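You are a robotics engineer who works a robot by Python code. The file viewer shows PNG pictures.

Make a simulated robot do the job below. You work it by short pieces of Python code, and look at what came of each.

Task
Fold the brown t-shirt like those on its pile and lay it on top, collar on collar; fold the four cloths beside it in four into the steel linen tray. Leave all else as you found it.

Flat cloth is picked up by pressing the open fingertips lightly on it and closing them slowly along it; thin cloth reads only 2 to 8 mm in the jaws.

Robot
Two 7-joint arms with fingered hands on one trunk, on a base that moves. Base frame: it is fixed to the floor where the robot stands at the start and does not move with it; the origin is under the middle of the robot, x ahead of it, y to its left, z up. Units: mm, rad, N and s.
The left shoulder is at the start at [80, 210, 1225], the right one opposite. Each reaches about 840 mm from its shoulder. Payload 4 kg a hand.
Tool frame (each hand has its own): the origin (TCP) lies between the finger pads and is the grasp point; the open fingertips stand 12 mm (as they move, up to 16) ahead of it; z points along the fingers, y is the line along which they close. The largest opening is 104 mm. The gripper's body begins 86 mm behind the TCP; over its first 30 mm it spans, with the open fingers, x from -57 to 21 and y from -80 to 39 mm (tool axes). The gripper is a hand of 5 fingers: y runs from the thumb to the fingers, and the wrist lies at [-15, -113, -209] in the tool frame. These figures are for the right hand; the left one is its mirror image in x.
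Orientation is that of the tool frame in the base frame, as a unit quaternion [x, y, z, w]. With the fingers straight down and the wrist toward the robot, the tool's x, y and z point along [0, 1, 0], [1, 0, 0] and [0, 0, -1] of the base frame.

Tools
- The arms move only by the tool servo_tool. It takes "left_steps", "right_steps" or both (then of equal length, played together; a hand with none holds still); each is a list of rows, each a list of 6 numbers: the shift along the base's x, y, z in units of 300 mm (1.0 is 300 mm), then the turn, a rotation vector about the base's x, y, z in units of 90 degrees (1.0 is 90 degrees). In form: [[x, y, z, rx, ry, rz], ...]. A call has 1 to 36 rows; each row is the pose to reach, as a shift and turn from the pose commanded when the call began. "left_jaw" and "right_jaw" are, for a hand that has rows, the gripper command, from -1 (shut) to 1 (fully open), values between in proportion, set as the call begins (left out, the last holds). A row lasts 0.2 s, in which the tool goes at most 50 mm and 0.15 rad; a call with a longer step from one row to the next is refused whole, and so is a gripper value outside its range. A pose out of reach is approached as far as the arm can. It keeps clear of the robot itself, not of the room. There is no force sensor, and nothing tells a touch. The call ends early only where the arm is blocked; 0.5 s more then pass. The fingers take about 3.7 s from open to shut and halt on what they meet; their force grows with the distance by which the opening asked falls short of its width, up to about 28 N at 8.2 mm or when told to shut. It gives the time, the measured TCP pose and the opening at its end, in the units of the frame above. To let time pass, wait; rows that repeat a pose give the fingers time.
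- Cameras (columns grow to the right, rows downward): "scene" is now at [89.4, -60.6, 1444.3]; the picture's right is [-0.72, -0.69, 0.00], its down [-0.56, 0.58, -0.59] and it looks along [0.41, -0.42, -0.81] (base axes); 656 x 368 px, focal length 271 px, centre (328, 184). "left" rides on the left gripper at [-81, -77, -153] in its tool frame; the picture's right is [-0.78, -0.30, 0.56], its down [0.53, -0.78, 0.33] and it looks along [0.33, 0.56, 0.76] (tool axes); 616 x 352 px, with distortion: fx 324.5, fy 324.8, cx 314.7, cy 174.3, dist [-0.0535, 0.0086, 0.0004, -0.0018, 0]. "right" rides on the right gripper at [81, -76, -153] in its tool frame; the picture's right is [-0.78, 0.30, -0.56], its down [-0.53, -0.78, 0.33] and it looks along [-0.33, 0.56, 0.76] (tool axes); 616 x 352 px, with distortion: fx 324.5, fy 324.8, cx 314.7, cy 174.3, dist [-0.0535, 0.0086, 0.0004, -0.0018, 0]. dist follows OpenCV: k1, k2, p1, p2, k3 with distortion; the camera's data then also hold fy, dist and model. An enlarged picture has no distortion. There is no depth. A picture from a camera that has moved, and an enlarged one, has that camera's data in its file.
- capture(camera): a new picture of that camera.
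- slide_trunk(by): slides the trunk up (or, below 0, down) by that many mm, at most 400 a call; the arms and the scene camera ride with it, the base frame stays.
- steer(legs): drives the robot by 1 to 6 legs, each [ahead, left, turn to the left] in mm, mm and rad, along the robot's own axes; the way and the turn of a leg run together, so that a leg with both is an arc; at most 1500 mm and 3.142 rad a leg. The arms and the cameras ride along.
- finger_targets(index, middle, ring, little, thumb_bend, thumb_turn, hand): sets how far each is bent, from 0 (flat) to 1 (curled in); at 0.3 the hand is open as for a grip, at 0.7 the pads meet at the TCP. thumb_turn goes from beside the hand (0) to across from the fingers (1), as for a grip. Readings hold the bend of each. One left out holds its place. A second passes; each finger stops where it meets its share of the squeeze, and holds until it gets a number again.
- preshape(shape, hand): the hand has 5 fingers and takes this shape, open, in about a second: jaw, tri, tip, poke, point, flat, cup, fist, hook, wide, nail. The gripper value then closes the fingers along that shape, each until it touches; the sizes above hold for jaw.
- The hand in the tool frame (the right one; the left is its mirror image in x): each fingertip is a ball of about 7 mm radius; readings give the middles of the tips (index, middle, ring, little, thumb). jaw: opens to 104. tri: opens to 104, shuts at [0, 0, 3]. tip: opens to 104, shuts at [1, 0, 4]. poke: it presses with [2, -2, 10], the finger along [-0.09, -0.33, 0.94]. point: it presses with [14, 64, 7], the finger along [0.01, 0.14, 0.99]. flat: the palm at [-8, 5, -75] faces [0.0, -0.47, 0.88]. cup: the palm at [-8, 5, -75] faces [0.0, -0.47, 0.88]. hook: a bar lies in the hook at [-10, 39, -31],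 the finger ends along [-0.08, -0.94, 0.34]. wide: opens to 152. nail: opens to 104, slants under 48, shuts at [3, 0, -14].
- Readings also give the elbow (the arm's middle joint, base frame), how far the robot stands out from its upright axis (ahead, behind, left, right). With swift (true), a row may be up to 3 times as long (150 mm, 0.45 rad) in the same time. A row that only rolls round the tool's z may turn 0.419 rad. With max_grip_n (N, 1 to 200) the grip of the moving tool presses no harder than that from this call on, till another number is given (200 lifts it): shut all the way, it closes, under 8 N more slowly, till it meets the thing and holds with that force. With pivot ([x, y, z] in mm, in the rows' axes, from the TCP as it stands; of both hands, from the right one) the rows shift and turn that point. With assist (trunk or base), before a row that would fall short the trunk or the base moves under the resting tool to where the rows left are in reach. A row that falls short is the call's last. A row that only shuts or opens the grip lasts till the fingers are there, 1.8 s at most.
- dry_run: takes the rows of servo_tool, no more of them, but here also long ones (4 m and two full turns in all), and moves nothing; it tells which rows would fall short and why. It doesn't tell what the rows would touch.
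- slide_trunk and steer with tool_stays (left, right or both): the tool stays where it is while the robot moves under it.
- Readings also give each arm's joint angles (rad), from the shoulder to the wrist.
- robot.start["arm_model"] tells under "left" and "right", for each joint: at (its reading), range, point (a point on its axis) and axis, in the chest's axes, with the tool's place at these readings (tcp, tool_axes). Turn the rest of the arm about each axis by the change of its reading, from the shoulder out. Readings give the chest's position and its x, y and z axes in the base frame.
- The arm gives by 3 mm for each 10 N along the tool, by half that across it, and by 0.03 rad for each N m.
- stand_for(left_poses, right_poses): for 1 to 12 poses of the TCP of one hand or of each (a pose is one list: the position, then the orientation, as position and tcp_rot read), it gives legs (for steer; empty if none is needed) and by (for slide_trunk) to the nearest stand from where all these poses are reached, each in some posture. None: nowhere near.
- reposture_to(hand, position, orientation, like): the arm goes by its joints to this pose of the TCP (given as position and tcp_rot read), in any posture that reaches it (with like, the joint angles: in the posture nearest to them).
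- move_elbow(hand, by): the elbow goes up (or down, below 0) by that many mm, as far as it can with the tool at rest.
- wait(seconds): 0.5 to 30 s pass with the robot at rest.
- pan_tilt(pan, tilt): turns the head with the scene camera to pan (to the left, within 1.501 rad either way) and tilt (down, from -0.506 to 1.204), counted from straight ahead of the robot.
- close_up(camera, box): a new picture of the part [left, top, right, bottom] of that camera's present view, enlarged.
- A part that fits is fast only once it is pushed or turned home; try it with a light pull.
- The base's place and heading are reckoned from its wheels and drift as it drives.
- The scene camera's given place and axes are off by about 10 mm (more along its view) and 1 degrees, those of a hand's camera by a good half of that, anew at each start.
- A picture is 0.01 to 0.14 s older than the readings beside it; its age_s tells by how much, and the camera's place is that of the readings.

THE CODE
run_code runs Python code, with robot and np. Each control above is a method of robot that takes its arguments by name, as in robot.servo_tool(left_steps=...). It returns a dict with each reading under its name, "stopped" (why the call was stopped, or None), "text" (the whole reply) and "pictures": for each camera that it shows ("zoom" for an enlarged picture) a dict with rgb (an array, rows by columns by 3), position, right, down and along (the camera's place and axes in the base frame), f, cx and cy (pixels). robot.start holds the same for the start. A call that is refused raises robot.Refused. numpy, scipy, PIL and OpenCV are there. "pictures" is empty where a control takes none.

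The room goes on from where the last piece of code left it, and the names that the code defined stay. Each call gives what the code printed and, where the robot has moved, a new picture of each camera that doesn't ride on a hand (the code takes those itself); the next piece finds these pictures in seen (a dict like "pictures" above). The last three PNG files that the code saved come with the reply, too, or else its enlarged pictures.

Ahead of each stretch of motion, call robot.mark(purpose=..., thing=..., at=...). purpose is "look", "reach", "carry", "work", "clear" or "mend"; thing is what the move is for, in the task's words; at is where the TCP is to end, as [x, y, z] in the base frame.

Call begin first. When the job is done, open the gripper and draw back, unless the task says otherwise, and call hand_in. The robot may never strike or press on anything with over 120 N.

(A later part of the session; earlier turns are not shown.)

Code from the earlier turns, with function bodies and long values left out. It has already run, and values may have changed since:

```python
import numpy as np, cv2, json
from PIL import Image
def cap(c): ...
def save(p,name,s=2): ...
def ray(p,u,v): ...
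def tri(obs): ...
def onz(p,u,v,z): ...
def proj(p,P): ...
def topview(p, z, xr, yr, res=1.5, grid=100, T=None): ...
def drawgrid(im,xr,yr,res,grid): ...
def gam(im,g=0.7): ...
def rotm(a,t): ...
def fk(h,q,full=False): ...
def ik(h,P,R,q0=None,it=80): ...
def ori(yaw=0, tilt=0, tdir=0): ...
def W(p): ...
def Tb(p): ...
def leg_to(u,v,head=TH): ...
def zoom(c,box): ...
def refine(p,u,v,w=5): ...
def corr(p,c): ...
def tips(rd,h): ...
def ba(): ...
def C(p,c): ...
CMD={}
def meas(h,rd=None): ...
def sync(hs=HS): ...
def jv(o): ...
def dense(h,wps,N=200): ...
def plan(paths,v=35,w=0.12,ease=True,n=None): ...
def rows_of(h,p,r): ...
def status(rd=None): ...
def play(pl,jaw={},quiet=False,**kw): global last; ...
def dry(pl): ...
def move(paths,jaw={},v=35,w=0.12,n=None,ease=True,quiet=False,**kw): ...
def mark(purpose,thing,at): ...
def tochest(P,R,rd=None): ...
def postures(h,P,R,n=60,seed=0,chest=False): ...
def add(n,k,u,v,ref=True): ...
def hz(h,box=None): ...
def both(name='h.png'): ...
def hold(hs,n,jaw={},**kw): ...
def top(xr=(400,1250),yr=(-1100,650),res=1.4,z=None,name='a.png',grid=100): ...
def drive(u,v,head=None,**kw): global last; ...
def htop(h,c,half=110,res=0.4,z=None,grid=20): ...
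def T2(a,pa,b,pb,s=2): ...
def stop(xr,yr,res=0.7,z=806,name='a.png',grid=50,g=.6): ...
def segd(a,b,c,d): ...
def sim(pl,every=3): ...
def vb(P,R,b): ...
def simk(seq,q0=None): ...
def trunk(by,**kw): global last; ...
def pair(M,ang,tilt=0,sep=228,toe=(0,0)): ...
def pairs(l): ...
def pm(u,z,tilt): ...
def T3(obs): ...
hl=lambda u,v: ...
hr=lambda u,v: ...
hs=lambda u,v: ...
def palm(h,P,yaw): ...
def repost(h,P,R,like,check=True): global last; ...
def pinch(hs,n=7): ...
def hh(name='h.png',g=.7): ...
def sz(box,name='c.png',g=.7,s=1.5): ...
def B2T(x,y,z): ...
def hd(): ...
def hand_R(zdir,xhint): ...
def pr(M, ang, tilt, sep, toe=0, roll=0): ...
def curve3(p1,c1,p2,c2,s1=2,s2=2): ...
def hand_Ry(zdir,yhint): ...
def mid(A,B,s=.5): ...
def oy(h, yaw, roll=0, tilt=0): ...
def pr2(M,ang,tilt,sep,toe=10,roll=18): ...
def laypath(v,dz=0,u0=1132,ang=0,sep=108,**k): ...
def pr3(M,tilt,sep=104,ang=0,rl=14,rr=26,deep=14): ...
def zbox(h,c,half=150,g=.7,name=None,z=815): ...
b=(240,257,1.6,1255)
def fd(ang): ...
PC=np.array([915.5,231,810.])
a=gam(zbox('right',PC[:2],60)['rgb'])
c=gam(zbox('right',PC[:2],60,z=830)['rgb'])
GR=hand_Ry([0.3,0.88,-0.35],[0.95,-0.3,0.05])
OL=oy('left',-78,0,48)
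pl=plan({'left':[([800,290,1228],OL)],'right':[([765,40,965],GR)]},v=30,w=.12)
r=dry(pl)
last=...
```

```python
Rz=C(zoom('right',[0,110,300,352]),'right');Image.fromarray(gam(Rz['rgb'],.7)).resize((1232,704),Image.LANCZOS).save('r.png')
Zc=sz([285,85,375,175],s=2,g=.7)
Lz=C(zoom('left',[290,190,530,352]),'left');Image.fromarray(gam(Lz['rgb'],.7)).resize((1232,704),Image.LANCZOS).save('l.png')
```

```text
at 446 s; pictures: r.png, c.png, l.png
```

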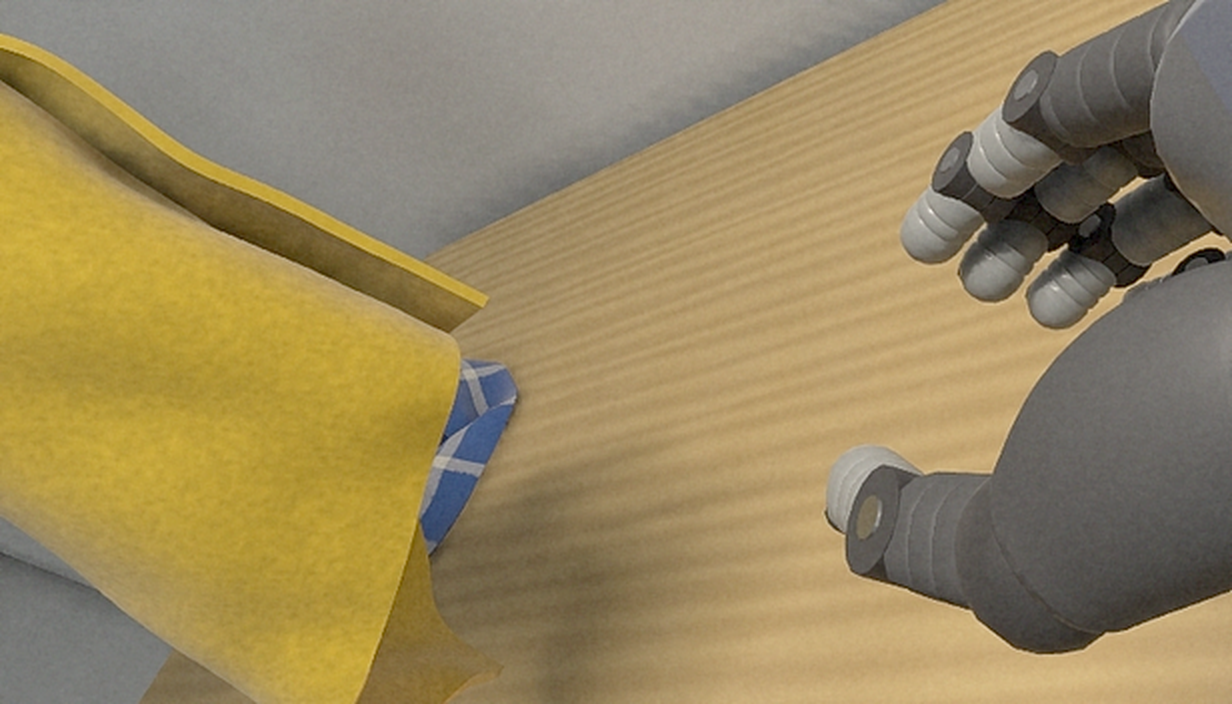

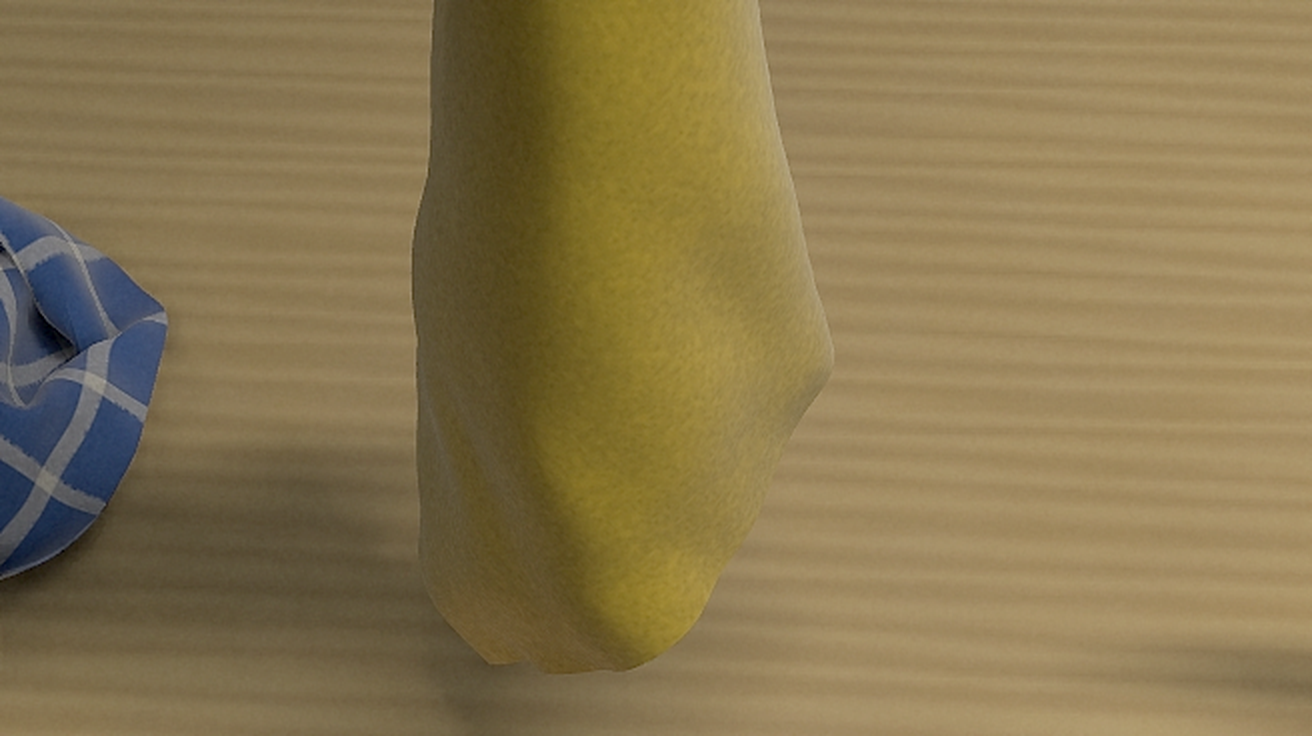

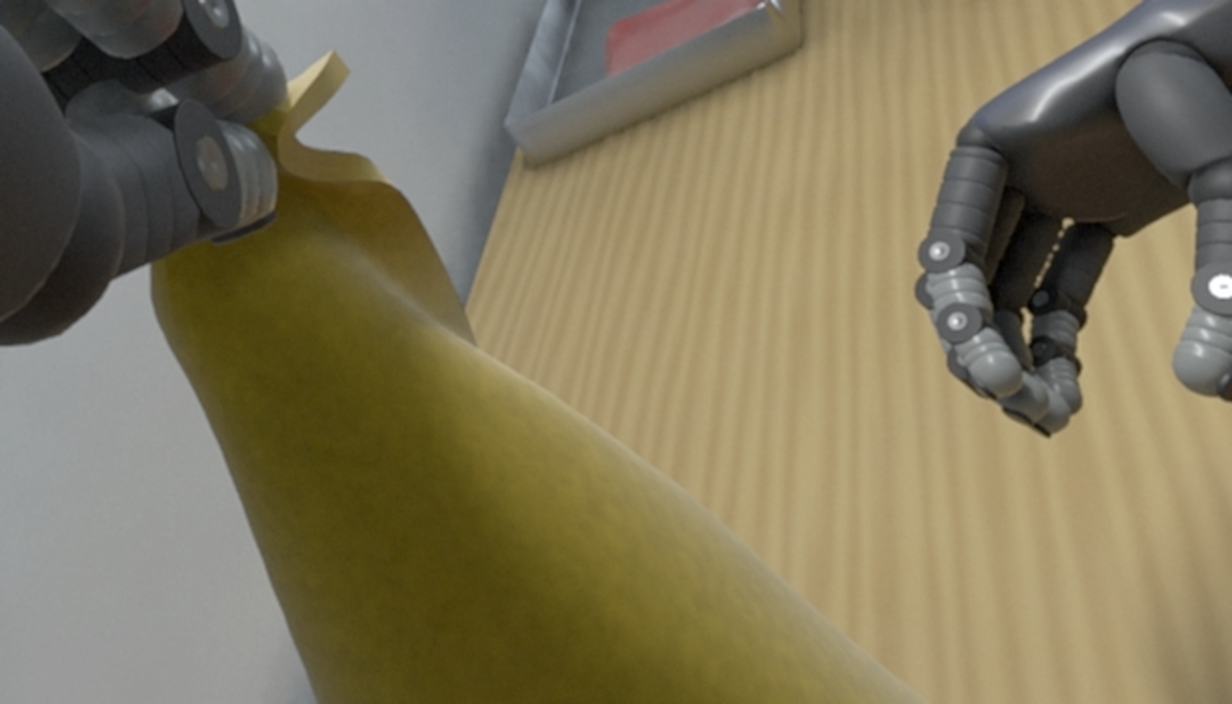

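```python
R1=Rz;o,d=ray(R1,487/2,300/2);o=Tb(o);d=Tb(d)
for z_ in (960,945,930,915): P=o+d*(z_-o[2])/d[2];print(P.round(0),np.linalg.norm(P-CMD['left'][0]).round())
print('silh',T3([(Zc,832/2,365/2),(R1,459/2,355/2)]),'A',T3([(Zc,492/2,662/2),(R1,503/2,668/2)]))
```

```text
[855. 239. 960.] 278.0
[879. 273. 945.] 294.0
[903. 307. 930.] 316.0
[927. 341. 915.] 342.0
silh (array([812. , 214.9, 966. ]), [6.3, 6.3]) A (array([780.5, 327.3, 838.3]), [1.9, 1.9])
at 446 s; pictures: none, as the robot has not moved
```

```python
GR=hand_Ry([0.18,0.94,-0.28],[0.98,-0.15,0.05])
pl=plan({'right':[([845,150,990],GR)]},v=28)
r=dry(pl);sim(pl,10)
if 'every row is in reach' in r['text']:
    mark('reach','yellow cloth',[858,255,970]);play(pl,{'right':32})
    R2=C(zoom('right',[0,60,400,352]),'right');Image.fromarray(gam(R2['rgb'],.7)).resize((1232,704),Image.LANCZOS).save('r.png')
```

```text
6 rows: every row is in reach
right fingertips at the last pose, as now bent (base frame): [[863.0, -198.0, 996.0], [861.0, -203.0, 980.0], [858.0, -211.0, 965.0], [852.0, -225.0, 955.0], [816.0, -171.0, 988.0]]
0  l [ 800.  290. 1228.] e0/0.00 elb[ 311.  273. -180.] q4 1.32 q6 -1.44 | r [772.  50. 967.] e0/0.00 elb[ 130. -171. -293.] q4 1.59 q6 -1.34 | gap 299 3 3
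5  l [ 800.  290. 1228.] e0/0.00 elb[ 311.  273. -180.] q4 1.32 q6 -1.44 | r [845. 150. 990.] e0/0.00 elb[ 188. -144. -272.] q4 1.38 q6 -1.24 | gap 224 3 3
left [ 799.2  291.8 1228.5] err [-0.8  1.8  0.5] [-0.005 -0.001 -0.004] open 0.0 elbow [ 549.  534. 1074.] q [ 0.24  0.99 -0.24  1.33  1.61 -1.44 -0.83]
right [845.4 154.2 990.1] err [0.4 4.2 0.1] [ 0.004  0.009 -0.001] open 30.8 elbow [435. 117. 983.] q [-0.44  0.47  0.96  1.39  0.95 -1.24 -0.04]
t 447.5 base [240. 257.] 1.6 chest z 1254.9 stopped None
at 448 s; pictures: scene, r.png
```

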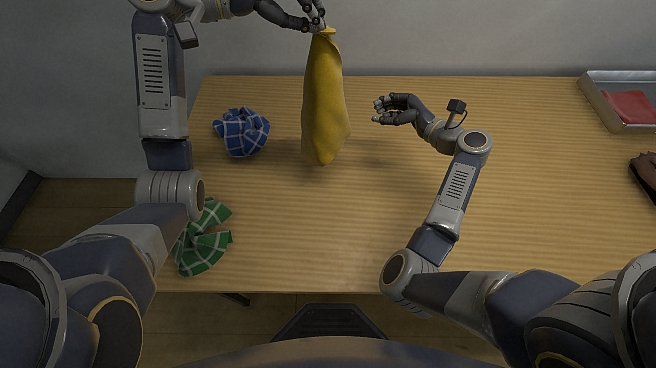

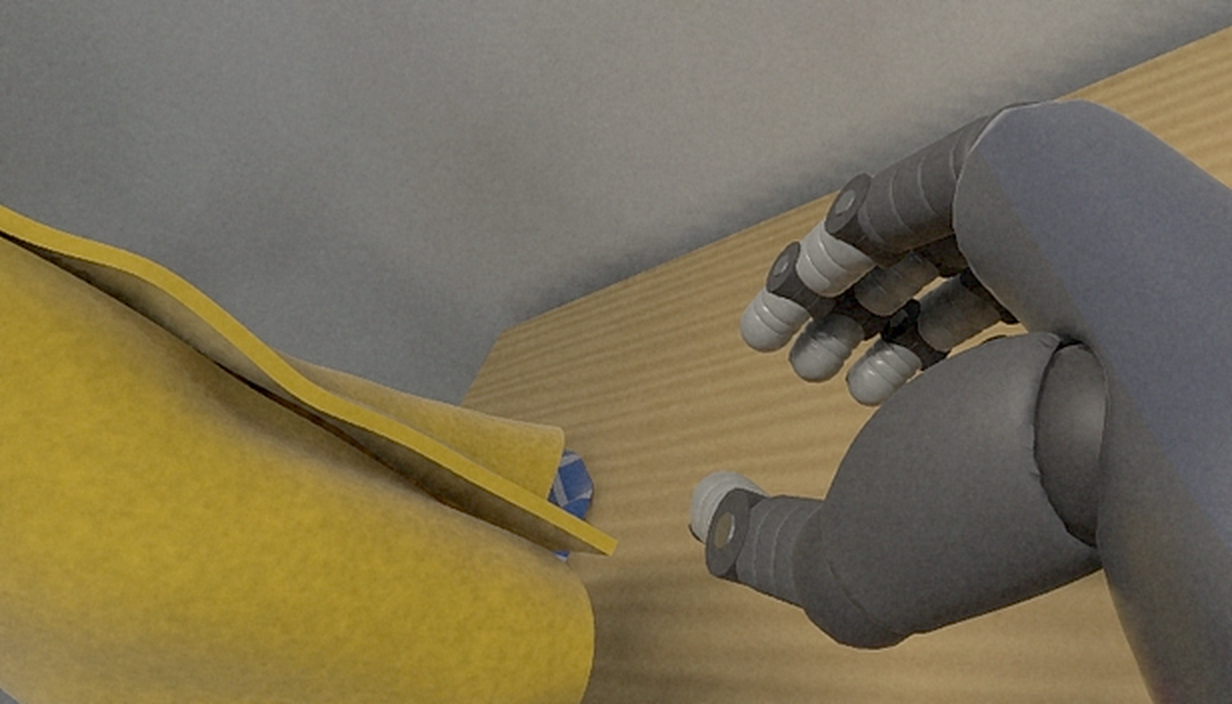

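```python
cB,e=T3([(R1,486/2,301/2),(R2,613/2,547/2)]);print(cB,e)
curve3(R2,[(560,518),(500,485),(400,432),(300,385)],R1,[(487,300),(400,258),(300,207),(200,165),(100,95),(30,45)])
print('bottom edge',T3([(R1,453/2,332/2),(R2,560/2,551/2)]),'bulge',T3([(R1,461/2,358/2),(R2,592/2,605/2)]))
for p_,pts in ((R1,[(486,301),(453,332)]),(R2,[(613,547),(560,551)])):
    for x,y in pts: o,d=ray(p_,x/2,y/2);print(Tb(o).round(0),Tb(d).round(3))
```

```text
[825.5 202.5 978.7] [3.6, 3.6]
(560, 518) [([814.3, 188.0, 1009.3], 0.1)]
(500, 485) [([815.8, 194.0, 1022.7], 0.0)]
(400, 432) [([819.4, 206.9, 1042.4], 0.1)]
(300, 385) [([817.9, 210.1, 1063.3], 0.1)]
bottom edge (array([832.6, 237.8, 968.8]), [4.3, 4.3]) bulge (array([814.2, 214.9, 970.6]), [2.4, 2.4])
[ 661.  -39. 1082.] [ 0.538  0.771 -0.339]
[ 661.  -39. 1082.] [ 0.505  0.795 -0.336]
[ 751.   51. 1098.] [ 0.347  0.744 -0.571]
[ 751.   51. 1098.] [ 0.326  0.785 -0.528]
at 448 s; pictures: none, as the robot has not moved
```

```python
Zc=sz([320,95,400,150],s=2,g=.7)
R3=C(zoom('right',[120,220,340,345]),'right');Image.fromarray(gam(R3['rgb'],.7)).resize((1232,704),Image.LANCZOS).save('r.png')
o,d=ray(R2,613/2,547/2)
for z_ in (990,980,970,960,950): P=o+d*(z_-o[2])/d[2];print(Tb(P).round(0),(2*proj(Zc,P)).round(0),(2*proj(R1,P)).round(0),(2*proj(R3,P)).round(0))
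```

```text
[817. 192. 990.] [684. 320.] [453. 295.] [725. 393.]
[823. 205. 980.] [607. 333.] [462. 311.] [725. 393.]
[829. 218. 970.] [533. 345.] [469. 326.] [725. 393.]
[836. 231. 960.] [461. 357.] [476. 339.] [725. 393.]
[842. 244. 950.] [392. 369.] [483. 350.] [725. 393.]
at 448 s; pictures: c.png, r.png
```

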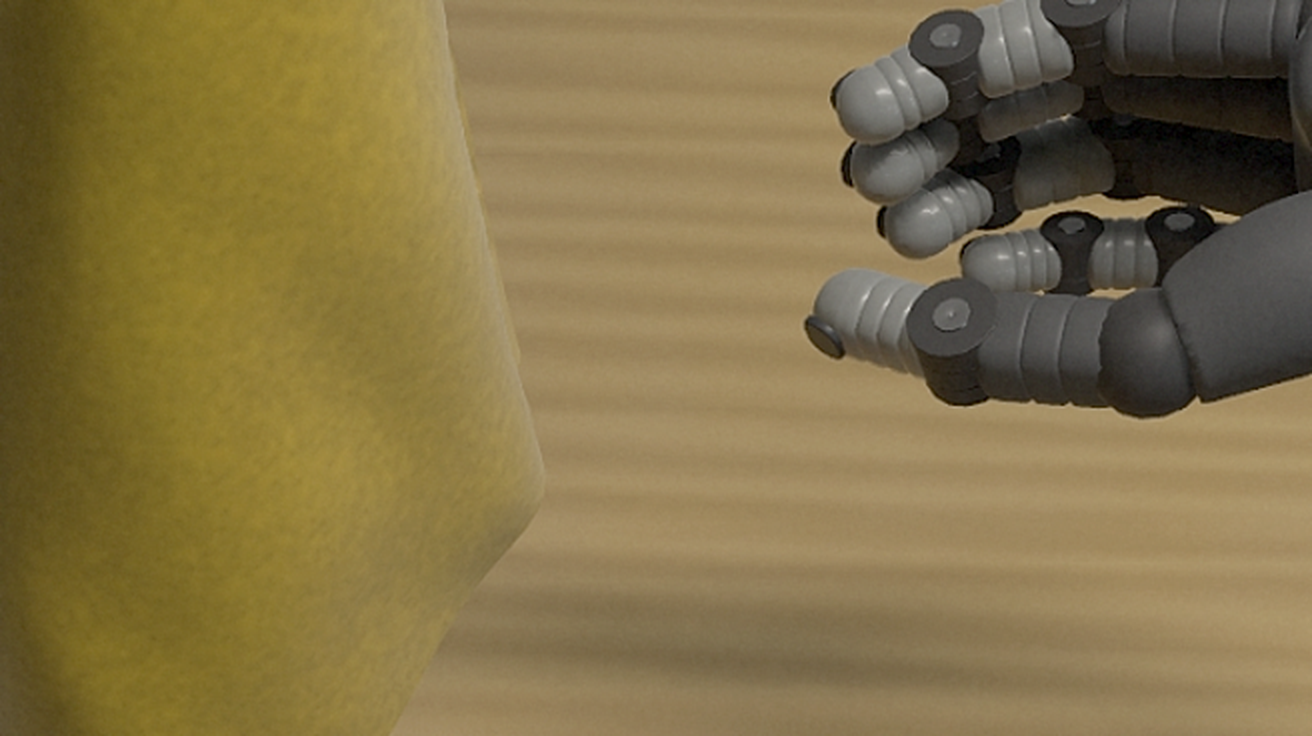

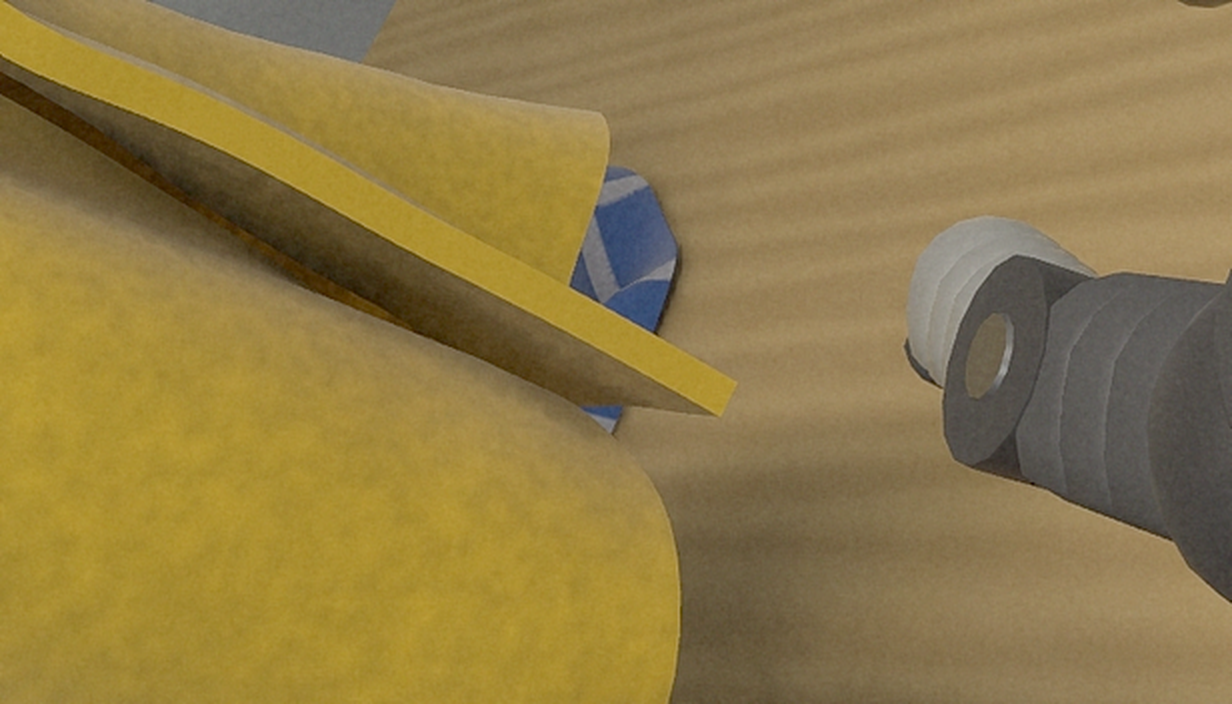

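```python
print(T3([(Zc,521/2,358/2),(R3,728/2,398/2)]))
curve3(R3,[(600,325),(450,240),(300,165)],Zc,[(521,358),(500,270),(480,180),(462,90),(450,40)])
tg=np.array([841,232,985.]);zt=GR[:,2]
move({'right':[tg-45*zt,tg-24*zt]},{'right':24},v=16)
R3=C(zoom('right',[180,170,400,320]),'right');Image.fromarray(gam(R3['rgb'],.7)).resize((1232,704),Image.LANCZOS).save('r.png');Zc=sz([310,90,390,145],s=2,g=.7)
```

```text
(array([829.8, 220.5, 967.2]), [0.7, 0.7])
(600, 325) [([831.0, 225.0, 985.3], 0.1)]
(450, 240) [([831.9, 229.5, 1005.0], 0.1)]
(300, 165) [([831.5, 233.2, 1023.1], 0.0)]
left [ 799.3  291.8 1228.5] err [-0.7  1.8  0.5] [-0.005 -0.001 -0.004] open 0.0 elbow [ 549.  534. 1074.] q [ 0.24  0.99 -0.24  1.33  1.61 -1.44 -0.83]
right [836.4 213.1 991.9] err [-0.2  3.7  0.2] [ 0.004  0.009 -0.001] open 24.4 elbow [405. 124. 974.] q [-0.62  0.4   0.94  1.46  0.95 -1.07  0.05]
t 449.0 base [240. 257.] 1.6 chest z 1254.9 stopped None
at 450 s; pictures: scene, r.png, c.png
```

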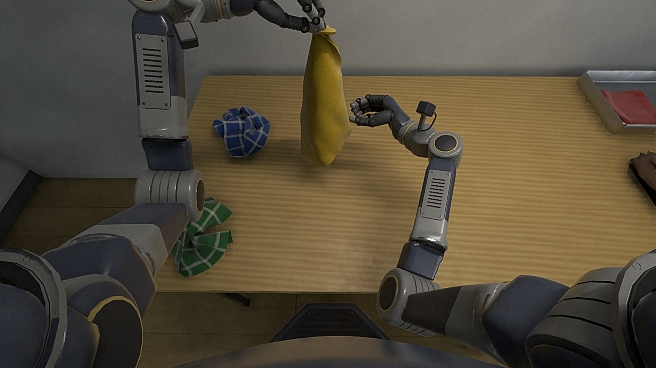

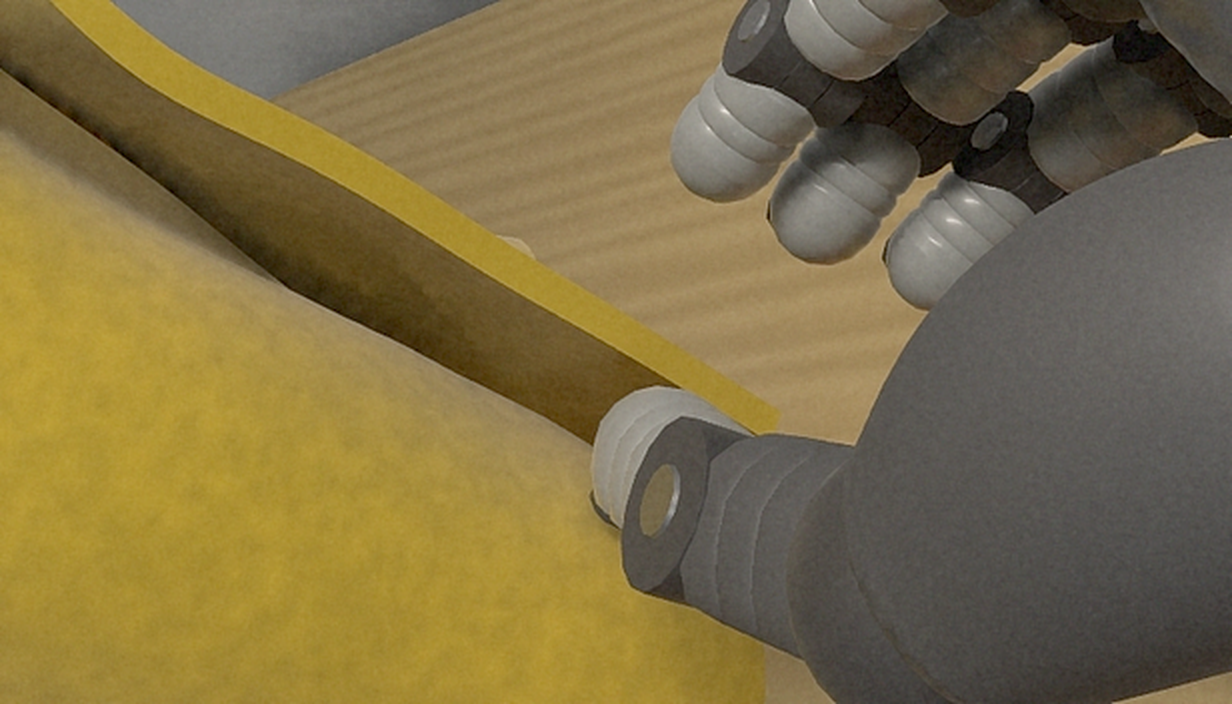

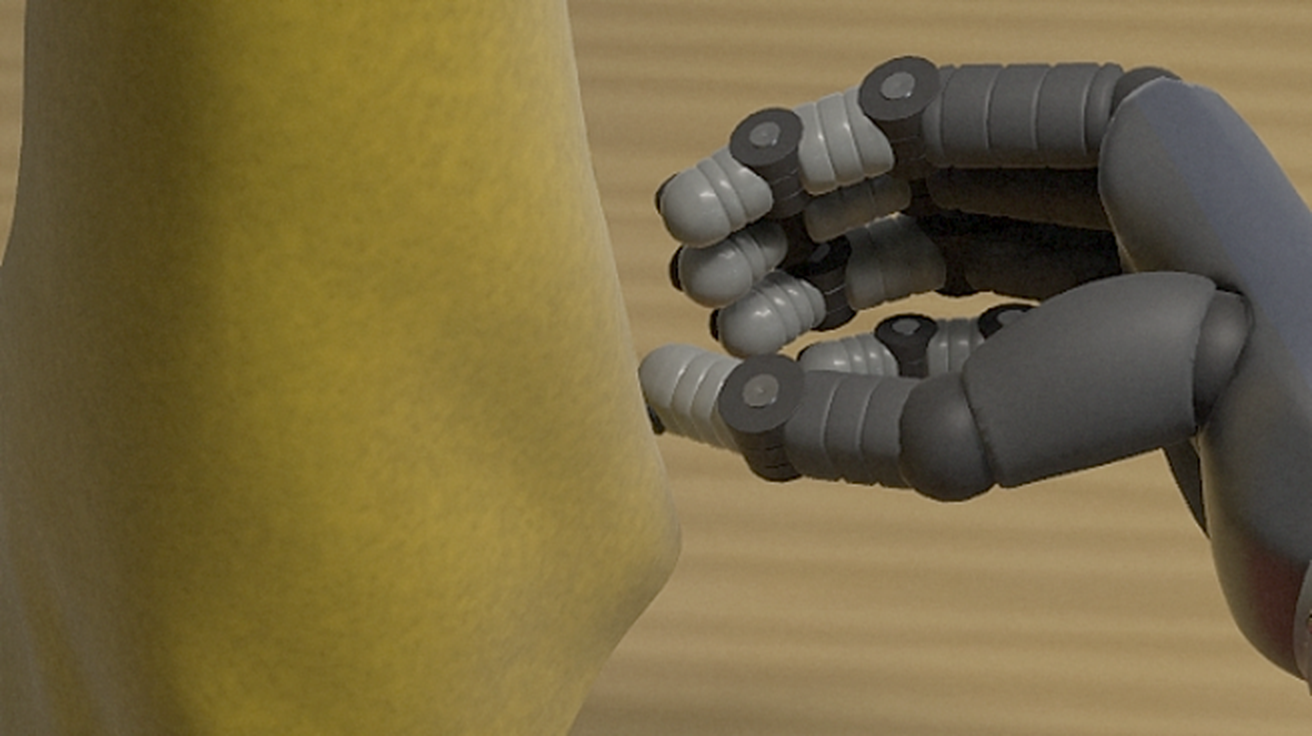

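```python
move({'right':[tg+[3,2,-2]]},v=9)
R3=C(zoom('right',[180,170,400,320]),'right');Image.fromarray(gam(R3['rgb'],.7)).resize((1232,704),Image.LANCZOS).save('r.png');Zc=sz([310,90,390,145],s=2,g=.7)
```

```text
left [ 799.3  291.9 1228.5] err [-0.7  1.9  0.5] [-0.005 -0.001 -0.004] open 0.0 elbow [ 549.  534. 1074.] q [ 0.24  0.99 -0.24  1.33  1.61 -1.44 -0.83]
right [844.4 237.6 983.3] err [0.4 3.6 0.3] [0.005 0.007 0.   ] open 24.4 elbow [406. 134. 978.] q [-0.68  0.43  0.96  1.41  0.93 -1.    0.02]
t 452.8 base [240. 257.] 1.6 chest z 1255.4 stopped None
at 453 s; pictures: scene, r.png, c.png
```

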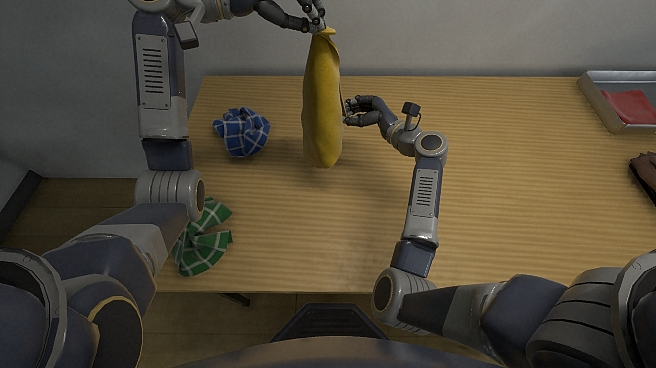

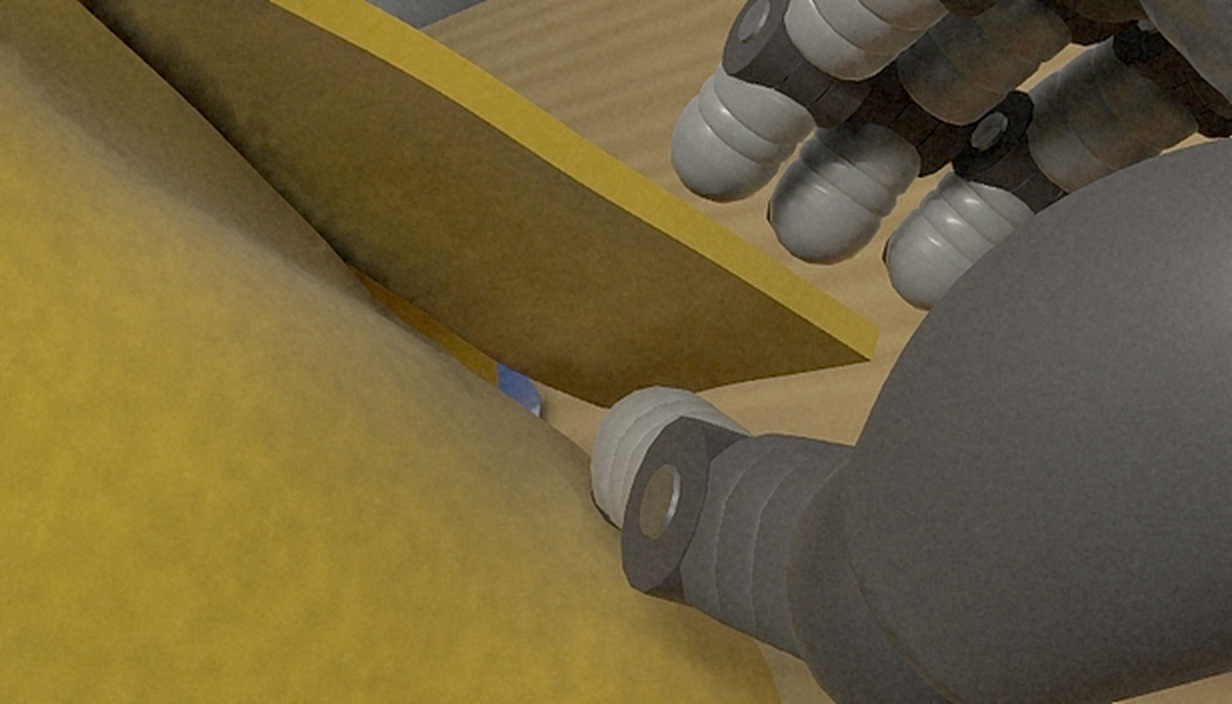

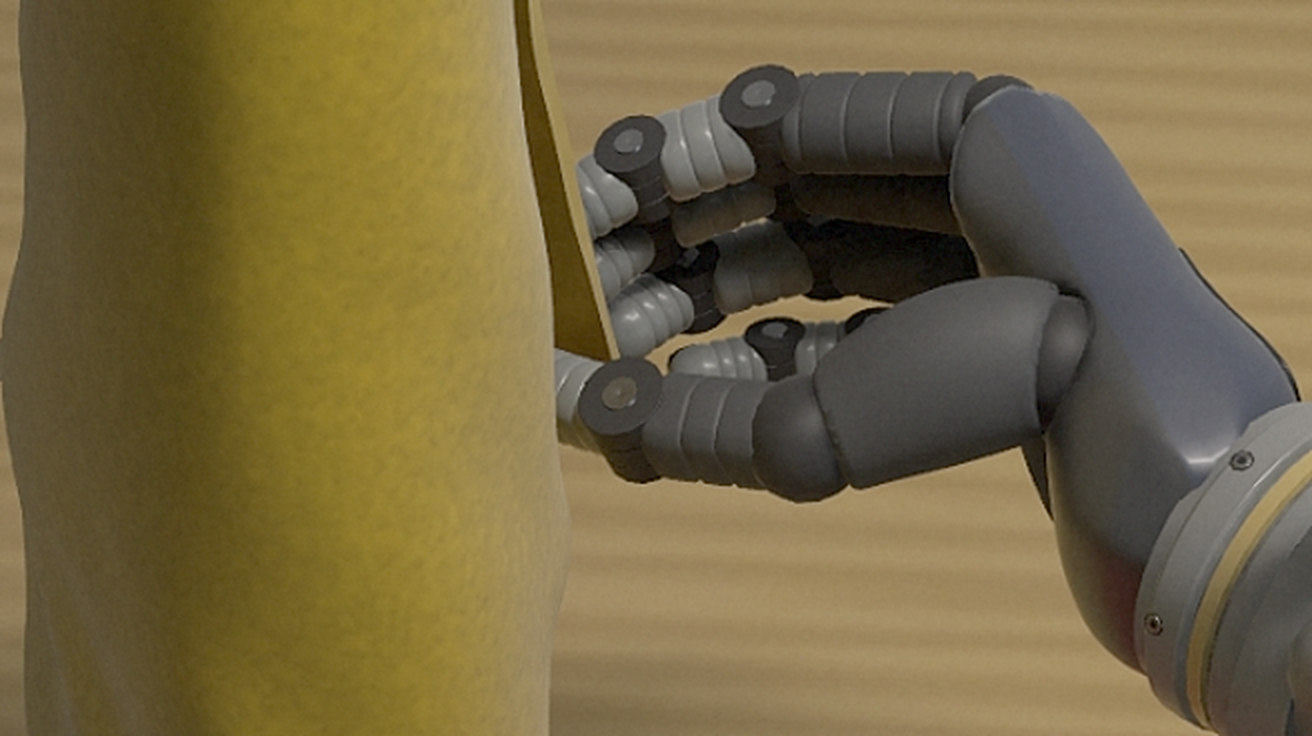

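```python
cD,e=T3([(Zc,616/2,364/2),(R3,874/2,344/2)]);Pm,Rm=meas('right');q=Rm.T@(cD-Pm);print(cD,e,q.round(1))
ed=curve3(R3,[(700,232),(550,135)],Zc,[(616,364),(598,270),(575,170),(550,70),(535,0)]);print((ed-Pm)@Rm)
```

```text
[846.1 227.8 966.9] [0.7, 0.7] [-18.5   2.6  -4.4]
(700, 232) [([845.1, 233.3, 994.8], 0.1)]
(550, 135) [([844.6, 237.7, 1015.4], 0.0)]
[[ 9.818  2.01  -7.138]
 [30.822  1.771 -8.795]]
at 453 s; pictures: none, as the robot has not moved
```

```python
move({'right':[CMD['right'][0]+GR@np.array([3,1,7.])]},n=2,quiet=True)
pinch(['right'],6);status()
R3=C(zoom('right',[180,170,400,320]),'right');Image.fromarray(gam(R3['rgb'],.7)).resize((1232,704),Image.LANCZOS).save('r.png');Zc=sz([270,10,410,170],s=2,g=.7)
print(np.linalg.norm(meas('left')[0]-meas('right')[0]))
```

```text
right tips [7.1, 4.8, 5.4] [-11.9, -0.3, 4.2] [0.3, -5.5, 4.7]
left [ 799.3  291.9 1228.5] err [-0.7  1.9  0.5] [-0.005 -0.001 -0.004] open 0.0 elbow [ 549.  534. 1074.] q [ 0.24  0.99 -0.24  1.33  1.61 -1.44 -0.83]
right [846.1 244.9 984.1] err [-0.1  3.6  0.1] [ 0.004  0.009 -0.001] open 0.0 elbow [406. 136. 979.] q [-0.7   0.44  0.96  1.4   0.92 -0.99  0.03]
t 455.9 base [240. 257.] 1.6 chest z 1255.4 stopped None
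253.25088351277276
at 457 s; pictures: scene, r.png, c.png
```

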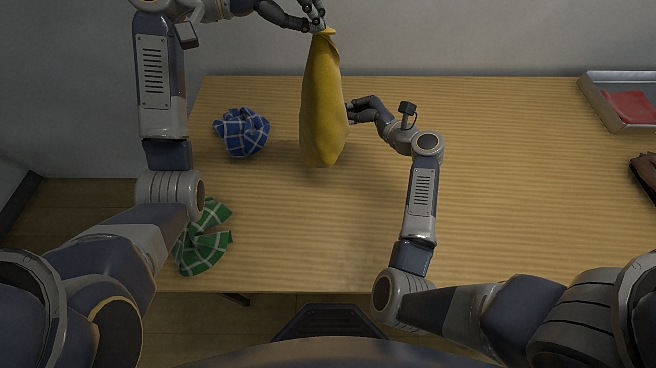

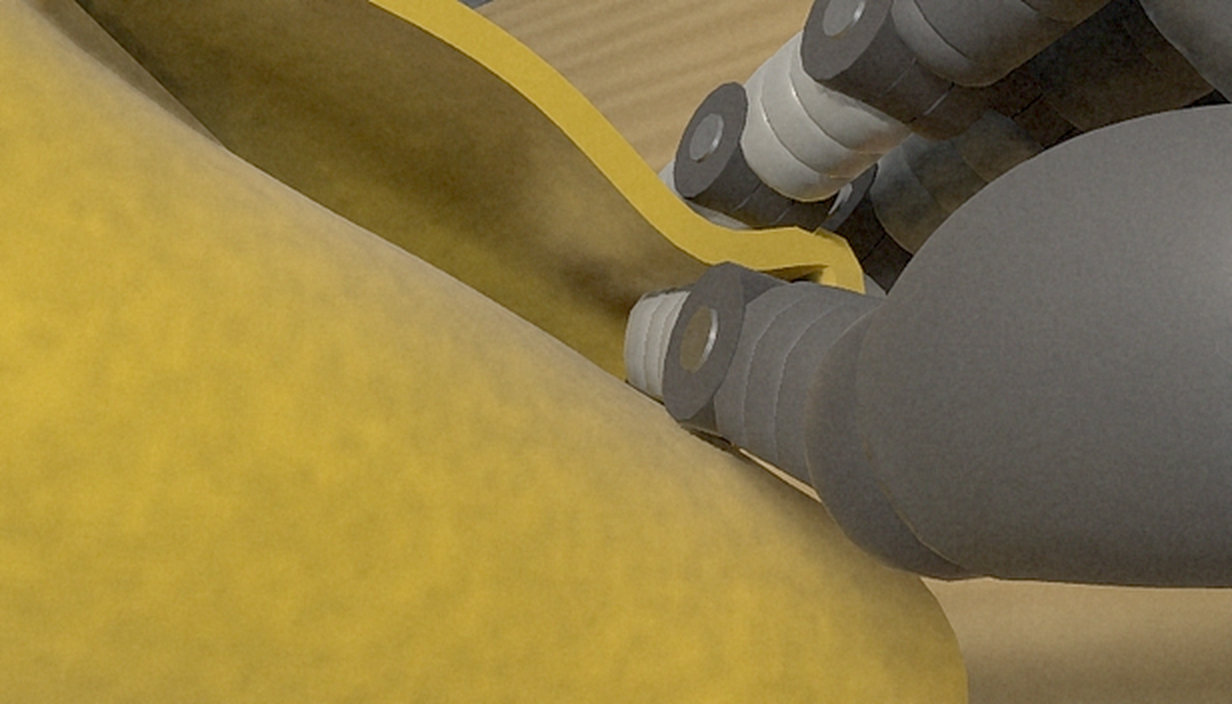

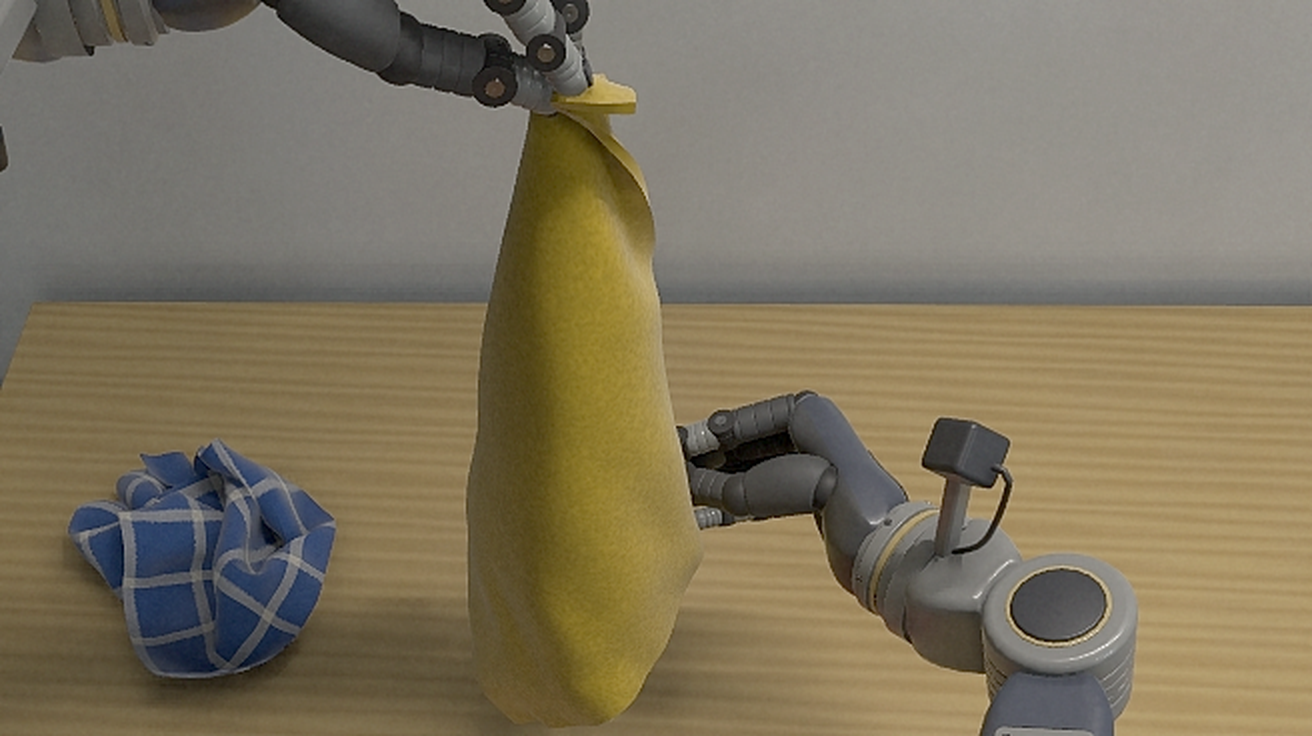

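```python
OL5=oy('left',-88,-10,28);GR5=hand_Ry([0.35,0.45,-0.82],[0.93,-0.1,0.3])
L0,R0=CMD['left'][0],CMD['right'][0]
Ls=[np.array([802,295,1205.]),np.array([803,300,1180.]),np.array([800,300,1160.])];dirs=[(0.15,-0.52,-0.84),(0.07,-0.85,-0.52),(0,-1,-0.0)]
Rs=[l+246*np.array(d)/np.linalg.norm(d) for l,d in zip(Ls,dirs)]
pl=plan({'left':[(l,mid(OL,OL5,s)) for l,s in zip(Ls,(.3,.65,1))],'right':[(r_,mid(GR,GR5,s)) for r_,s in zip(Rs,(.3,.65,1))]},v=28,w=.11)
r=dry(pl);sim(pl,4);print(np.linalg.norm(pl['left'][0]-pl['right'][0],axis=1).round(0))
if 'every row is in reach' in r['text']:
    mark('work','yellow cloth',Rs[-1]);play(pl);Zc=sz([260,10,500,170],s=2,g=.7);hh()
```

```text
12 rows: every row is in reach
left fingertips at the last pose, as now bent (base frame): [[845.0, -38.0, 1157.0], [862.0, -42.0, 1158.0], [880.0, -43.0, 1164.0], [893.0, -43.0, 1178.0], [856.0, -30.0, 1154.0]]
right fingertips at the last pose, as now bent (base frame): [[767.0, -255.0, 1161.0], [757.0, -268.0, 1151.0], [751.0, -282.0, 1147.0], [742.0, -299.0, 1151.0], [756.0, -255.0, 1155.0]]
0  l [ 800.  291. 1224.] e0/0.00 elb[ 311.  273. -180.] q4 1.32 q6 -1.44 | r [846. 230. 985.] e0/0.00 elb[ 161. -125. -276.] q4 1.41 q6 -1.02 | gap 161 3 4
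4  l [ 803.  298. 1194.] e0/0.00 elb[ 313.  280. -174.] q4 1.29 q6 -1.51 | r [ 832.  131. 1016.] e0/0.00 elb[ 183. -141. -273.] q4 1.64 q6 -1.28 | gap 190 3 3
8  l [ 802.  300. 1169.] e0/0.00 elb[ 315.  284. -170.] q4 1.29 q6 -1.55 | r [ 810.   67. 1097.] e0/0.00 elb[ 237. -151. -248.] q4 1.87 q6 -1.59 | gap 188 3 3
11  l [ 800.  300. 1160.] e0/0.00 elb[ 316.  286. -167.] q4 1.30 q6 -1.57 | r [ 800.   54. 1160.] e0/0.00 elb[ 281. -158. -216.] q4 1.94 q6 -1.77 | gap 190 3 3
[252. 249. 246. 246. 246. 247. 246. 244. 244. 244. 245. 246.]
left [ 798.7  301.1 1160.3] err [-1.3  1.1  0.3] [-0.001 -0.002 -0.001] open 0.0 elbow [ 554.  551. 1087.] q [ 0.29  1.04 -0.4   1.32  1.46 -1.57 -0.96]
right [ 799.7   57.6 1160.7] err [-0.3  3.6  0.7] [0.004 0.005 0.002] open 0.0 elbow [ 530.  102. 1038.] q [-0.19  0.82  0.61  1.95  0.25 -1.78 -0.06]
t 460.2 base [240. 257.] 1.6 chest z 1254.5 stopped None
at 461 s; pictures: scene, c.png, h.png
```

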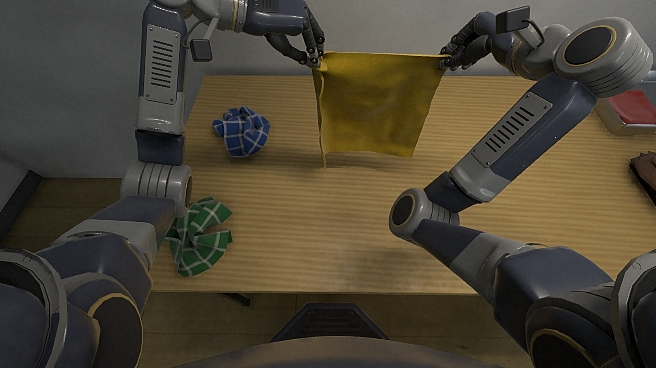

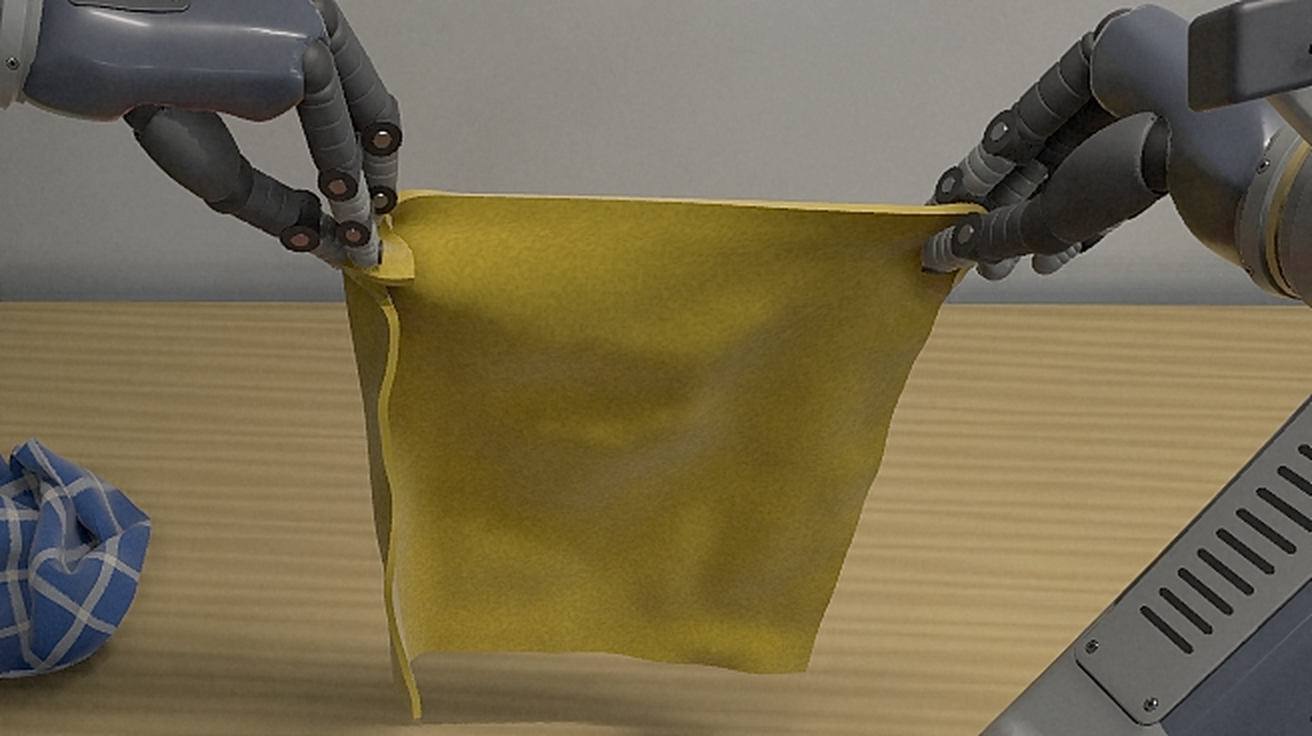

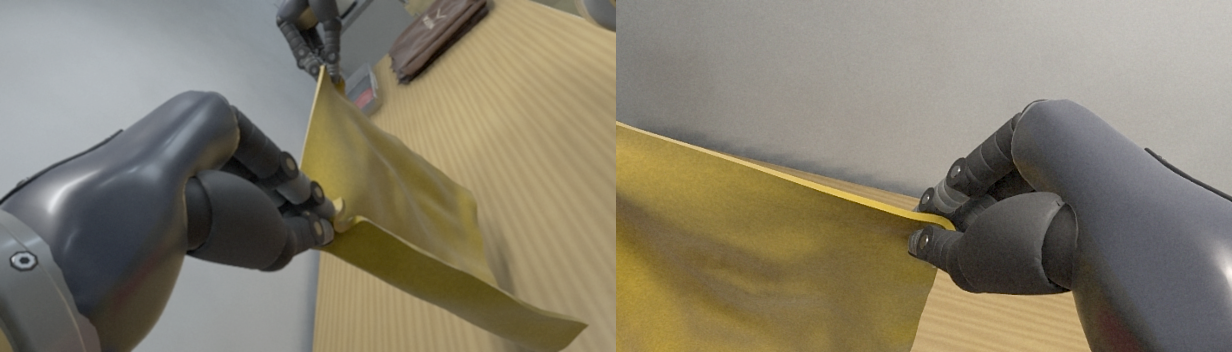

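```python
A1=45;f=fd(A1);dn=fd(A1+90);S=np.array([695,195,0.])
def py(s,z_,tl,tr,sep=248,lat=0):
    M=S+s*f+lat*dn+[0,0,z_]
    return {'left':(M+dn*sep/2,oy('left',-85,-8,tl)),'right':(M-dn*sep/2,rotm(dn,-np.radians(tr))@oy('right',A1+5,22))}
seq=[py(-108,1105,25,18),py(-100,1083,22,15),py(-62,1064,20,12),py(0,1010,15,8),py(60,955,10,5),py(105,915,8,5)]
pl=plan(pairs(seq),v=28,w=.1);r=dry(pl);sim(pl,4);print(np.linalg.norm(pl['left'][0]-pl['right'][0],axis=1).round(0))
simk([(b,d_) for d_ in seq[::2]+[py(105,915,8,5),py(10,885,8,15),py(-58,828,5,25),pr2(S+[0,0,900],0,0,240,20,12),pr2(S+[0,0,860],-45,0,130),pr2(S+[0,0,813],-45,0,104)]])
```

```text
24 rows: every row is in reach
left fingertips at the last pose, as now bent (base frame): [[759.0, 62.0, 911.0], [776.0, 58.0, 912.0], [793.0, 55.0, 919.0], [805.0, 51.0, 933.0], [769.0, 70.0, 911.0]]
right fingertips at the last pose, as now bent (base frame): [[863.0, -155.0, 913.0], [866.0, -173.0, 907.0], [873.0, -186.0, 905.0], [883.0, -202.0, 911.0], [856.0, -165.0, 912.0]]
0  l [ 780.  292. 1160.] e0/0.00 elb[ 309.  288. -176.] q4 1.40 q6 -1.56 | r [ 792.   52. 1160.] e0/0.00 elb[ 282. -164. -216.] q4 1.95 q6 -1.81 | gap 184 3 3
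4  l [ 630.  234. 1153.] e0/0.00 elb[ 262.  274. -230.] q4 2.02 q6 -1.56 | r [ 734.   37. 1153.] e0/0.00 elb[ 265. -247. -232.] q4 1.93 q6 -1.99 | gap 168 3 3
8  l [ 548.  210. 1131.] e0/0.00 elb[ 228.  260. -256.] q4 2.30 q6 -1.57 | r [ 710.   31. 1131.] e0/0.00 elb[ 237. -308. -235.] q4 1.76 q6 -1.99 | gap 172 3 0
12  l [ 537.  213. 1082.] e0/0.00 elb[ 175.  254. -281.] q4 2.32 q6 -1.59 | r [ 713.   37. 1082.] e0/0.00 elb[ 226. -331. -231.] q4 1.57 q6 -1.97 | gap 187 3 0
16  l [ 597.  273. 1023.] e0/0.00 elb[ 148.  262. -288.] q4 2.12 q6 -1.66 | r [ 773.   97. 1023.] e0/0.00 elb[ 247. -309. -227.] q4 1.36 q6 -1.76 | gap 192 3 3
20  l [651. 327. 953.] e0/0.00 elb[ 144.  269. -288.] q4 1.87 q6 -1.66 | r [827. 151. 953.] e0/0.00 elb[ 274. -284. -215.] q4 1.04 q6 -1.52 | gap 192 3 3
23  l [682. 357. 915.] e0/0.00 elb[ 150.  276. -285.] q4 1.70 q6 -1.62 | r [857. 182. 915.] e0/0.00 elb[ 294. -266. -201.] q4 0.79 q6 -1.37 | gap 192 3 3
[240. 231. 225. 223. 224. 227. 232. 237. 241. 245. 247. 248. 248. 248. 248. 248. 248. 248. 248. 248. 248. 248. 248. 248.]
(240, 257, 1.6, 1255)  l [ 289.  -59. -150.] e0/0.00 elb[ 194.  252. -274.] q4 2.32 q6 -1.56 | r [ 460. -239. -150.] e0/0.00 elb[ 230. -338. -225.] q4 1.56 q6 -1.98 | gap 172 3 3
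(240, 257, 1.6, 1255)  l [ 323.  -27. -191.] e0/0.00 elb[ 170.  259. -282.] q4 2.22 q6 -1.61 | r [ 493. -207. -191.] e0/0.00 elb[ 239. -325. -225.] q4 1.47 q6 -1.88 | gap 184 3 0
(240, 257, 1.6, 1255)  l [ 411.   57. -300.] e0/0.00 elb[ 151.  269. -286.] q4 1.84 q6 -1.64 | r [ 582. -124. -300.] e0/0.00 elb[ 277. -287. -211.] q4 1.01 q6 -1.52 | gap 192 3 3
(240, 257, 1.6, 1255)  l [ 444.   88. -340.] e0/0.00 elb[ 157.  276. -283.] q4 1.66 q6 -1.60 | r [ 615.  -93. -340.] e0/0.00 elb[ 298. -267. -196.] q4 0.74 q6 -1.36 | gap 192 3 3
(240, 257, 1.6, 1255)  l [ 375.   22. -370.] e0/0.00 elb[  86.  232. -300.] q4 1.84 q6 -1.51 | r [ 546. -158. -370.] e0/0.00 elb[ 213. -285. -257.] q4 1.07 q6 -1.46 | gap 192 3 3
(240, 257, 1.6, 1255)  l [ 326.  -24. -427.] e0/0.00 elb[  27.  201. -296.] q4 1.82 q6 -1.33 | r [ 496. -205. -427.] e0/0.00 elb[ 164. -279. -279.] q4 1.00 q6 -1.51 | gap 192 3 3
(240, 257, 1.6, 1255)  l [ 456.   45. -355.] e0/0.00 elb[ 130.  253. -293.] q4 1.81 q6 -1.33 | r [ 450. -195. -355.] e0/0.00 elb[ 102. -234. -298.] q4 1.84 q6 -1.50 | gap 156 4 4
(240, 257, 1.6, 1255)  l [ 500.  -30. -395.] e0/0.00 elb[ 248.  260. -243.] q4 1.15 q6 -1.21 | r [ 406. -119. -395.] e0/0.00 elb[ -14. -181. -285.] q4 2.00 q6 -1.16 | gap 50 4 4
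(240, 257, 1.6, 1255)  l [ 491.  -39. -442.] e0/0.00 elb[ 236.  253. -253.] q4 1.06 q6 -1.10 | r [ 415. -110. -442.] e0/0.00 elb[ -12. -181. -285.] q4 1.83 q6 -1.02 | gap 24 4 4
at 463 s; pictures: scene
```

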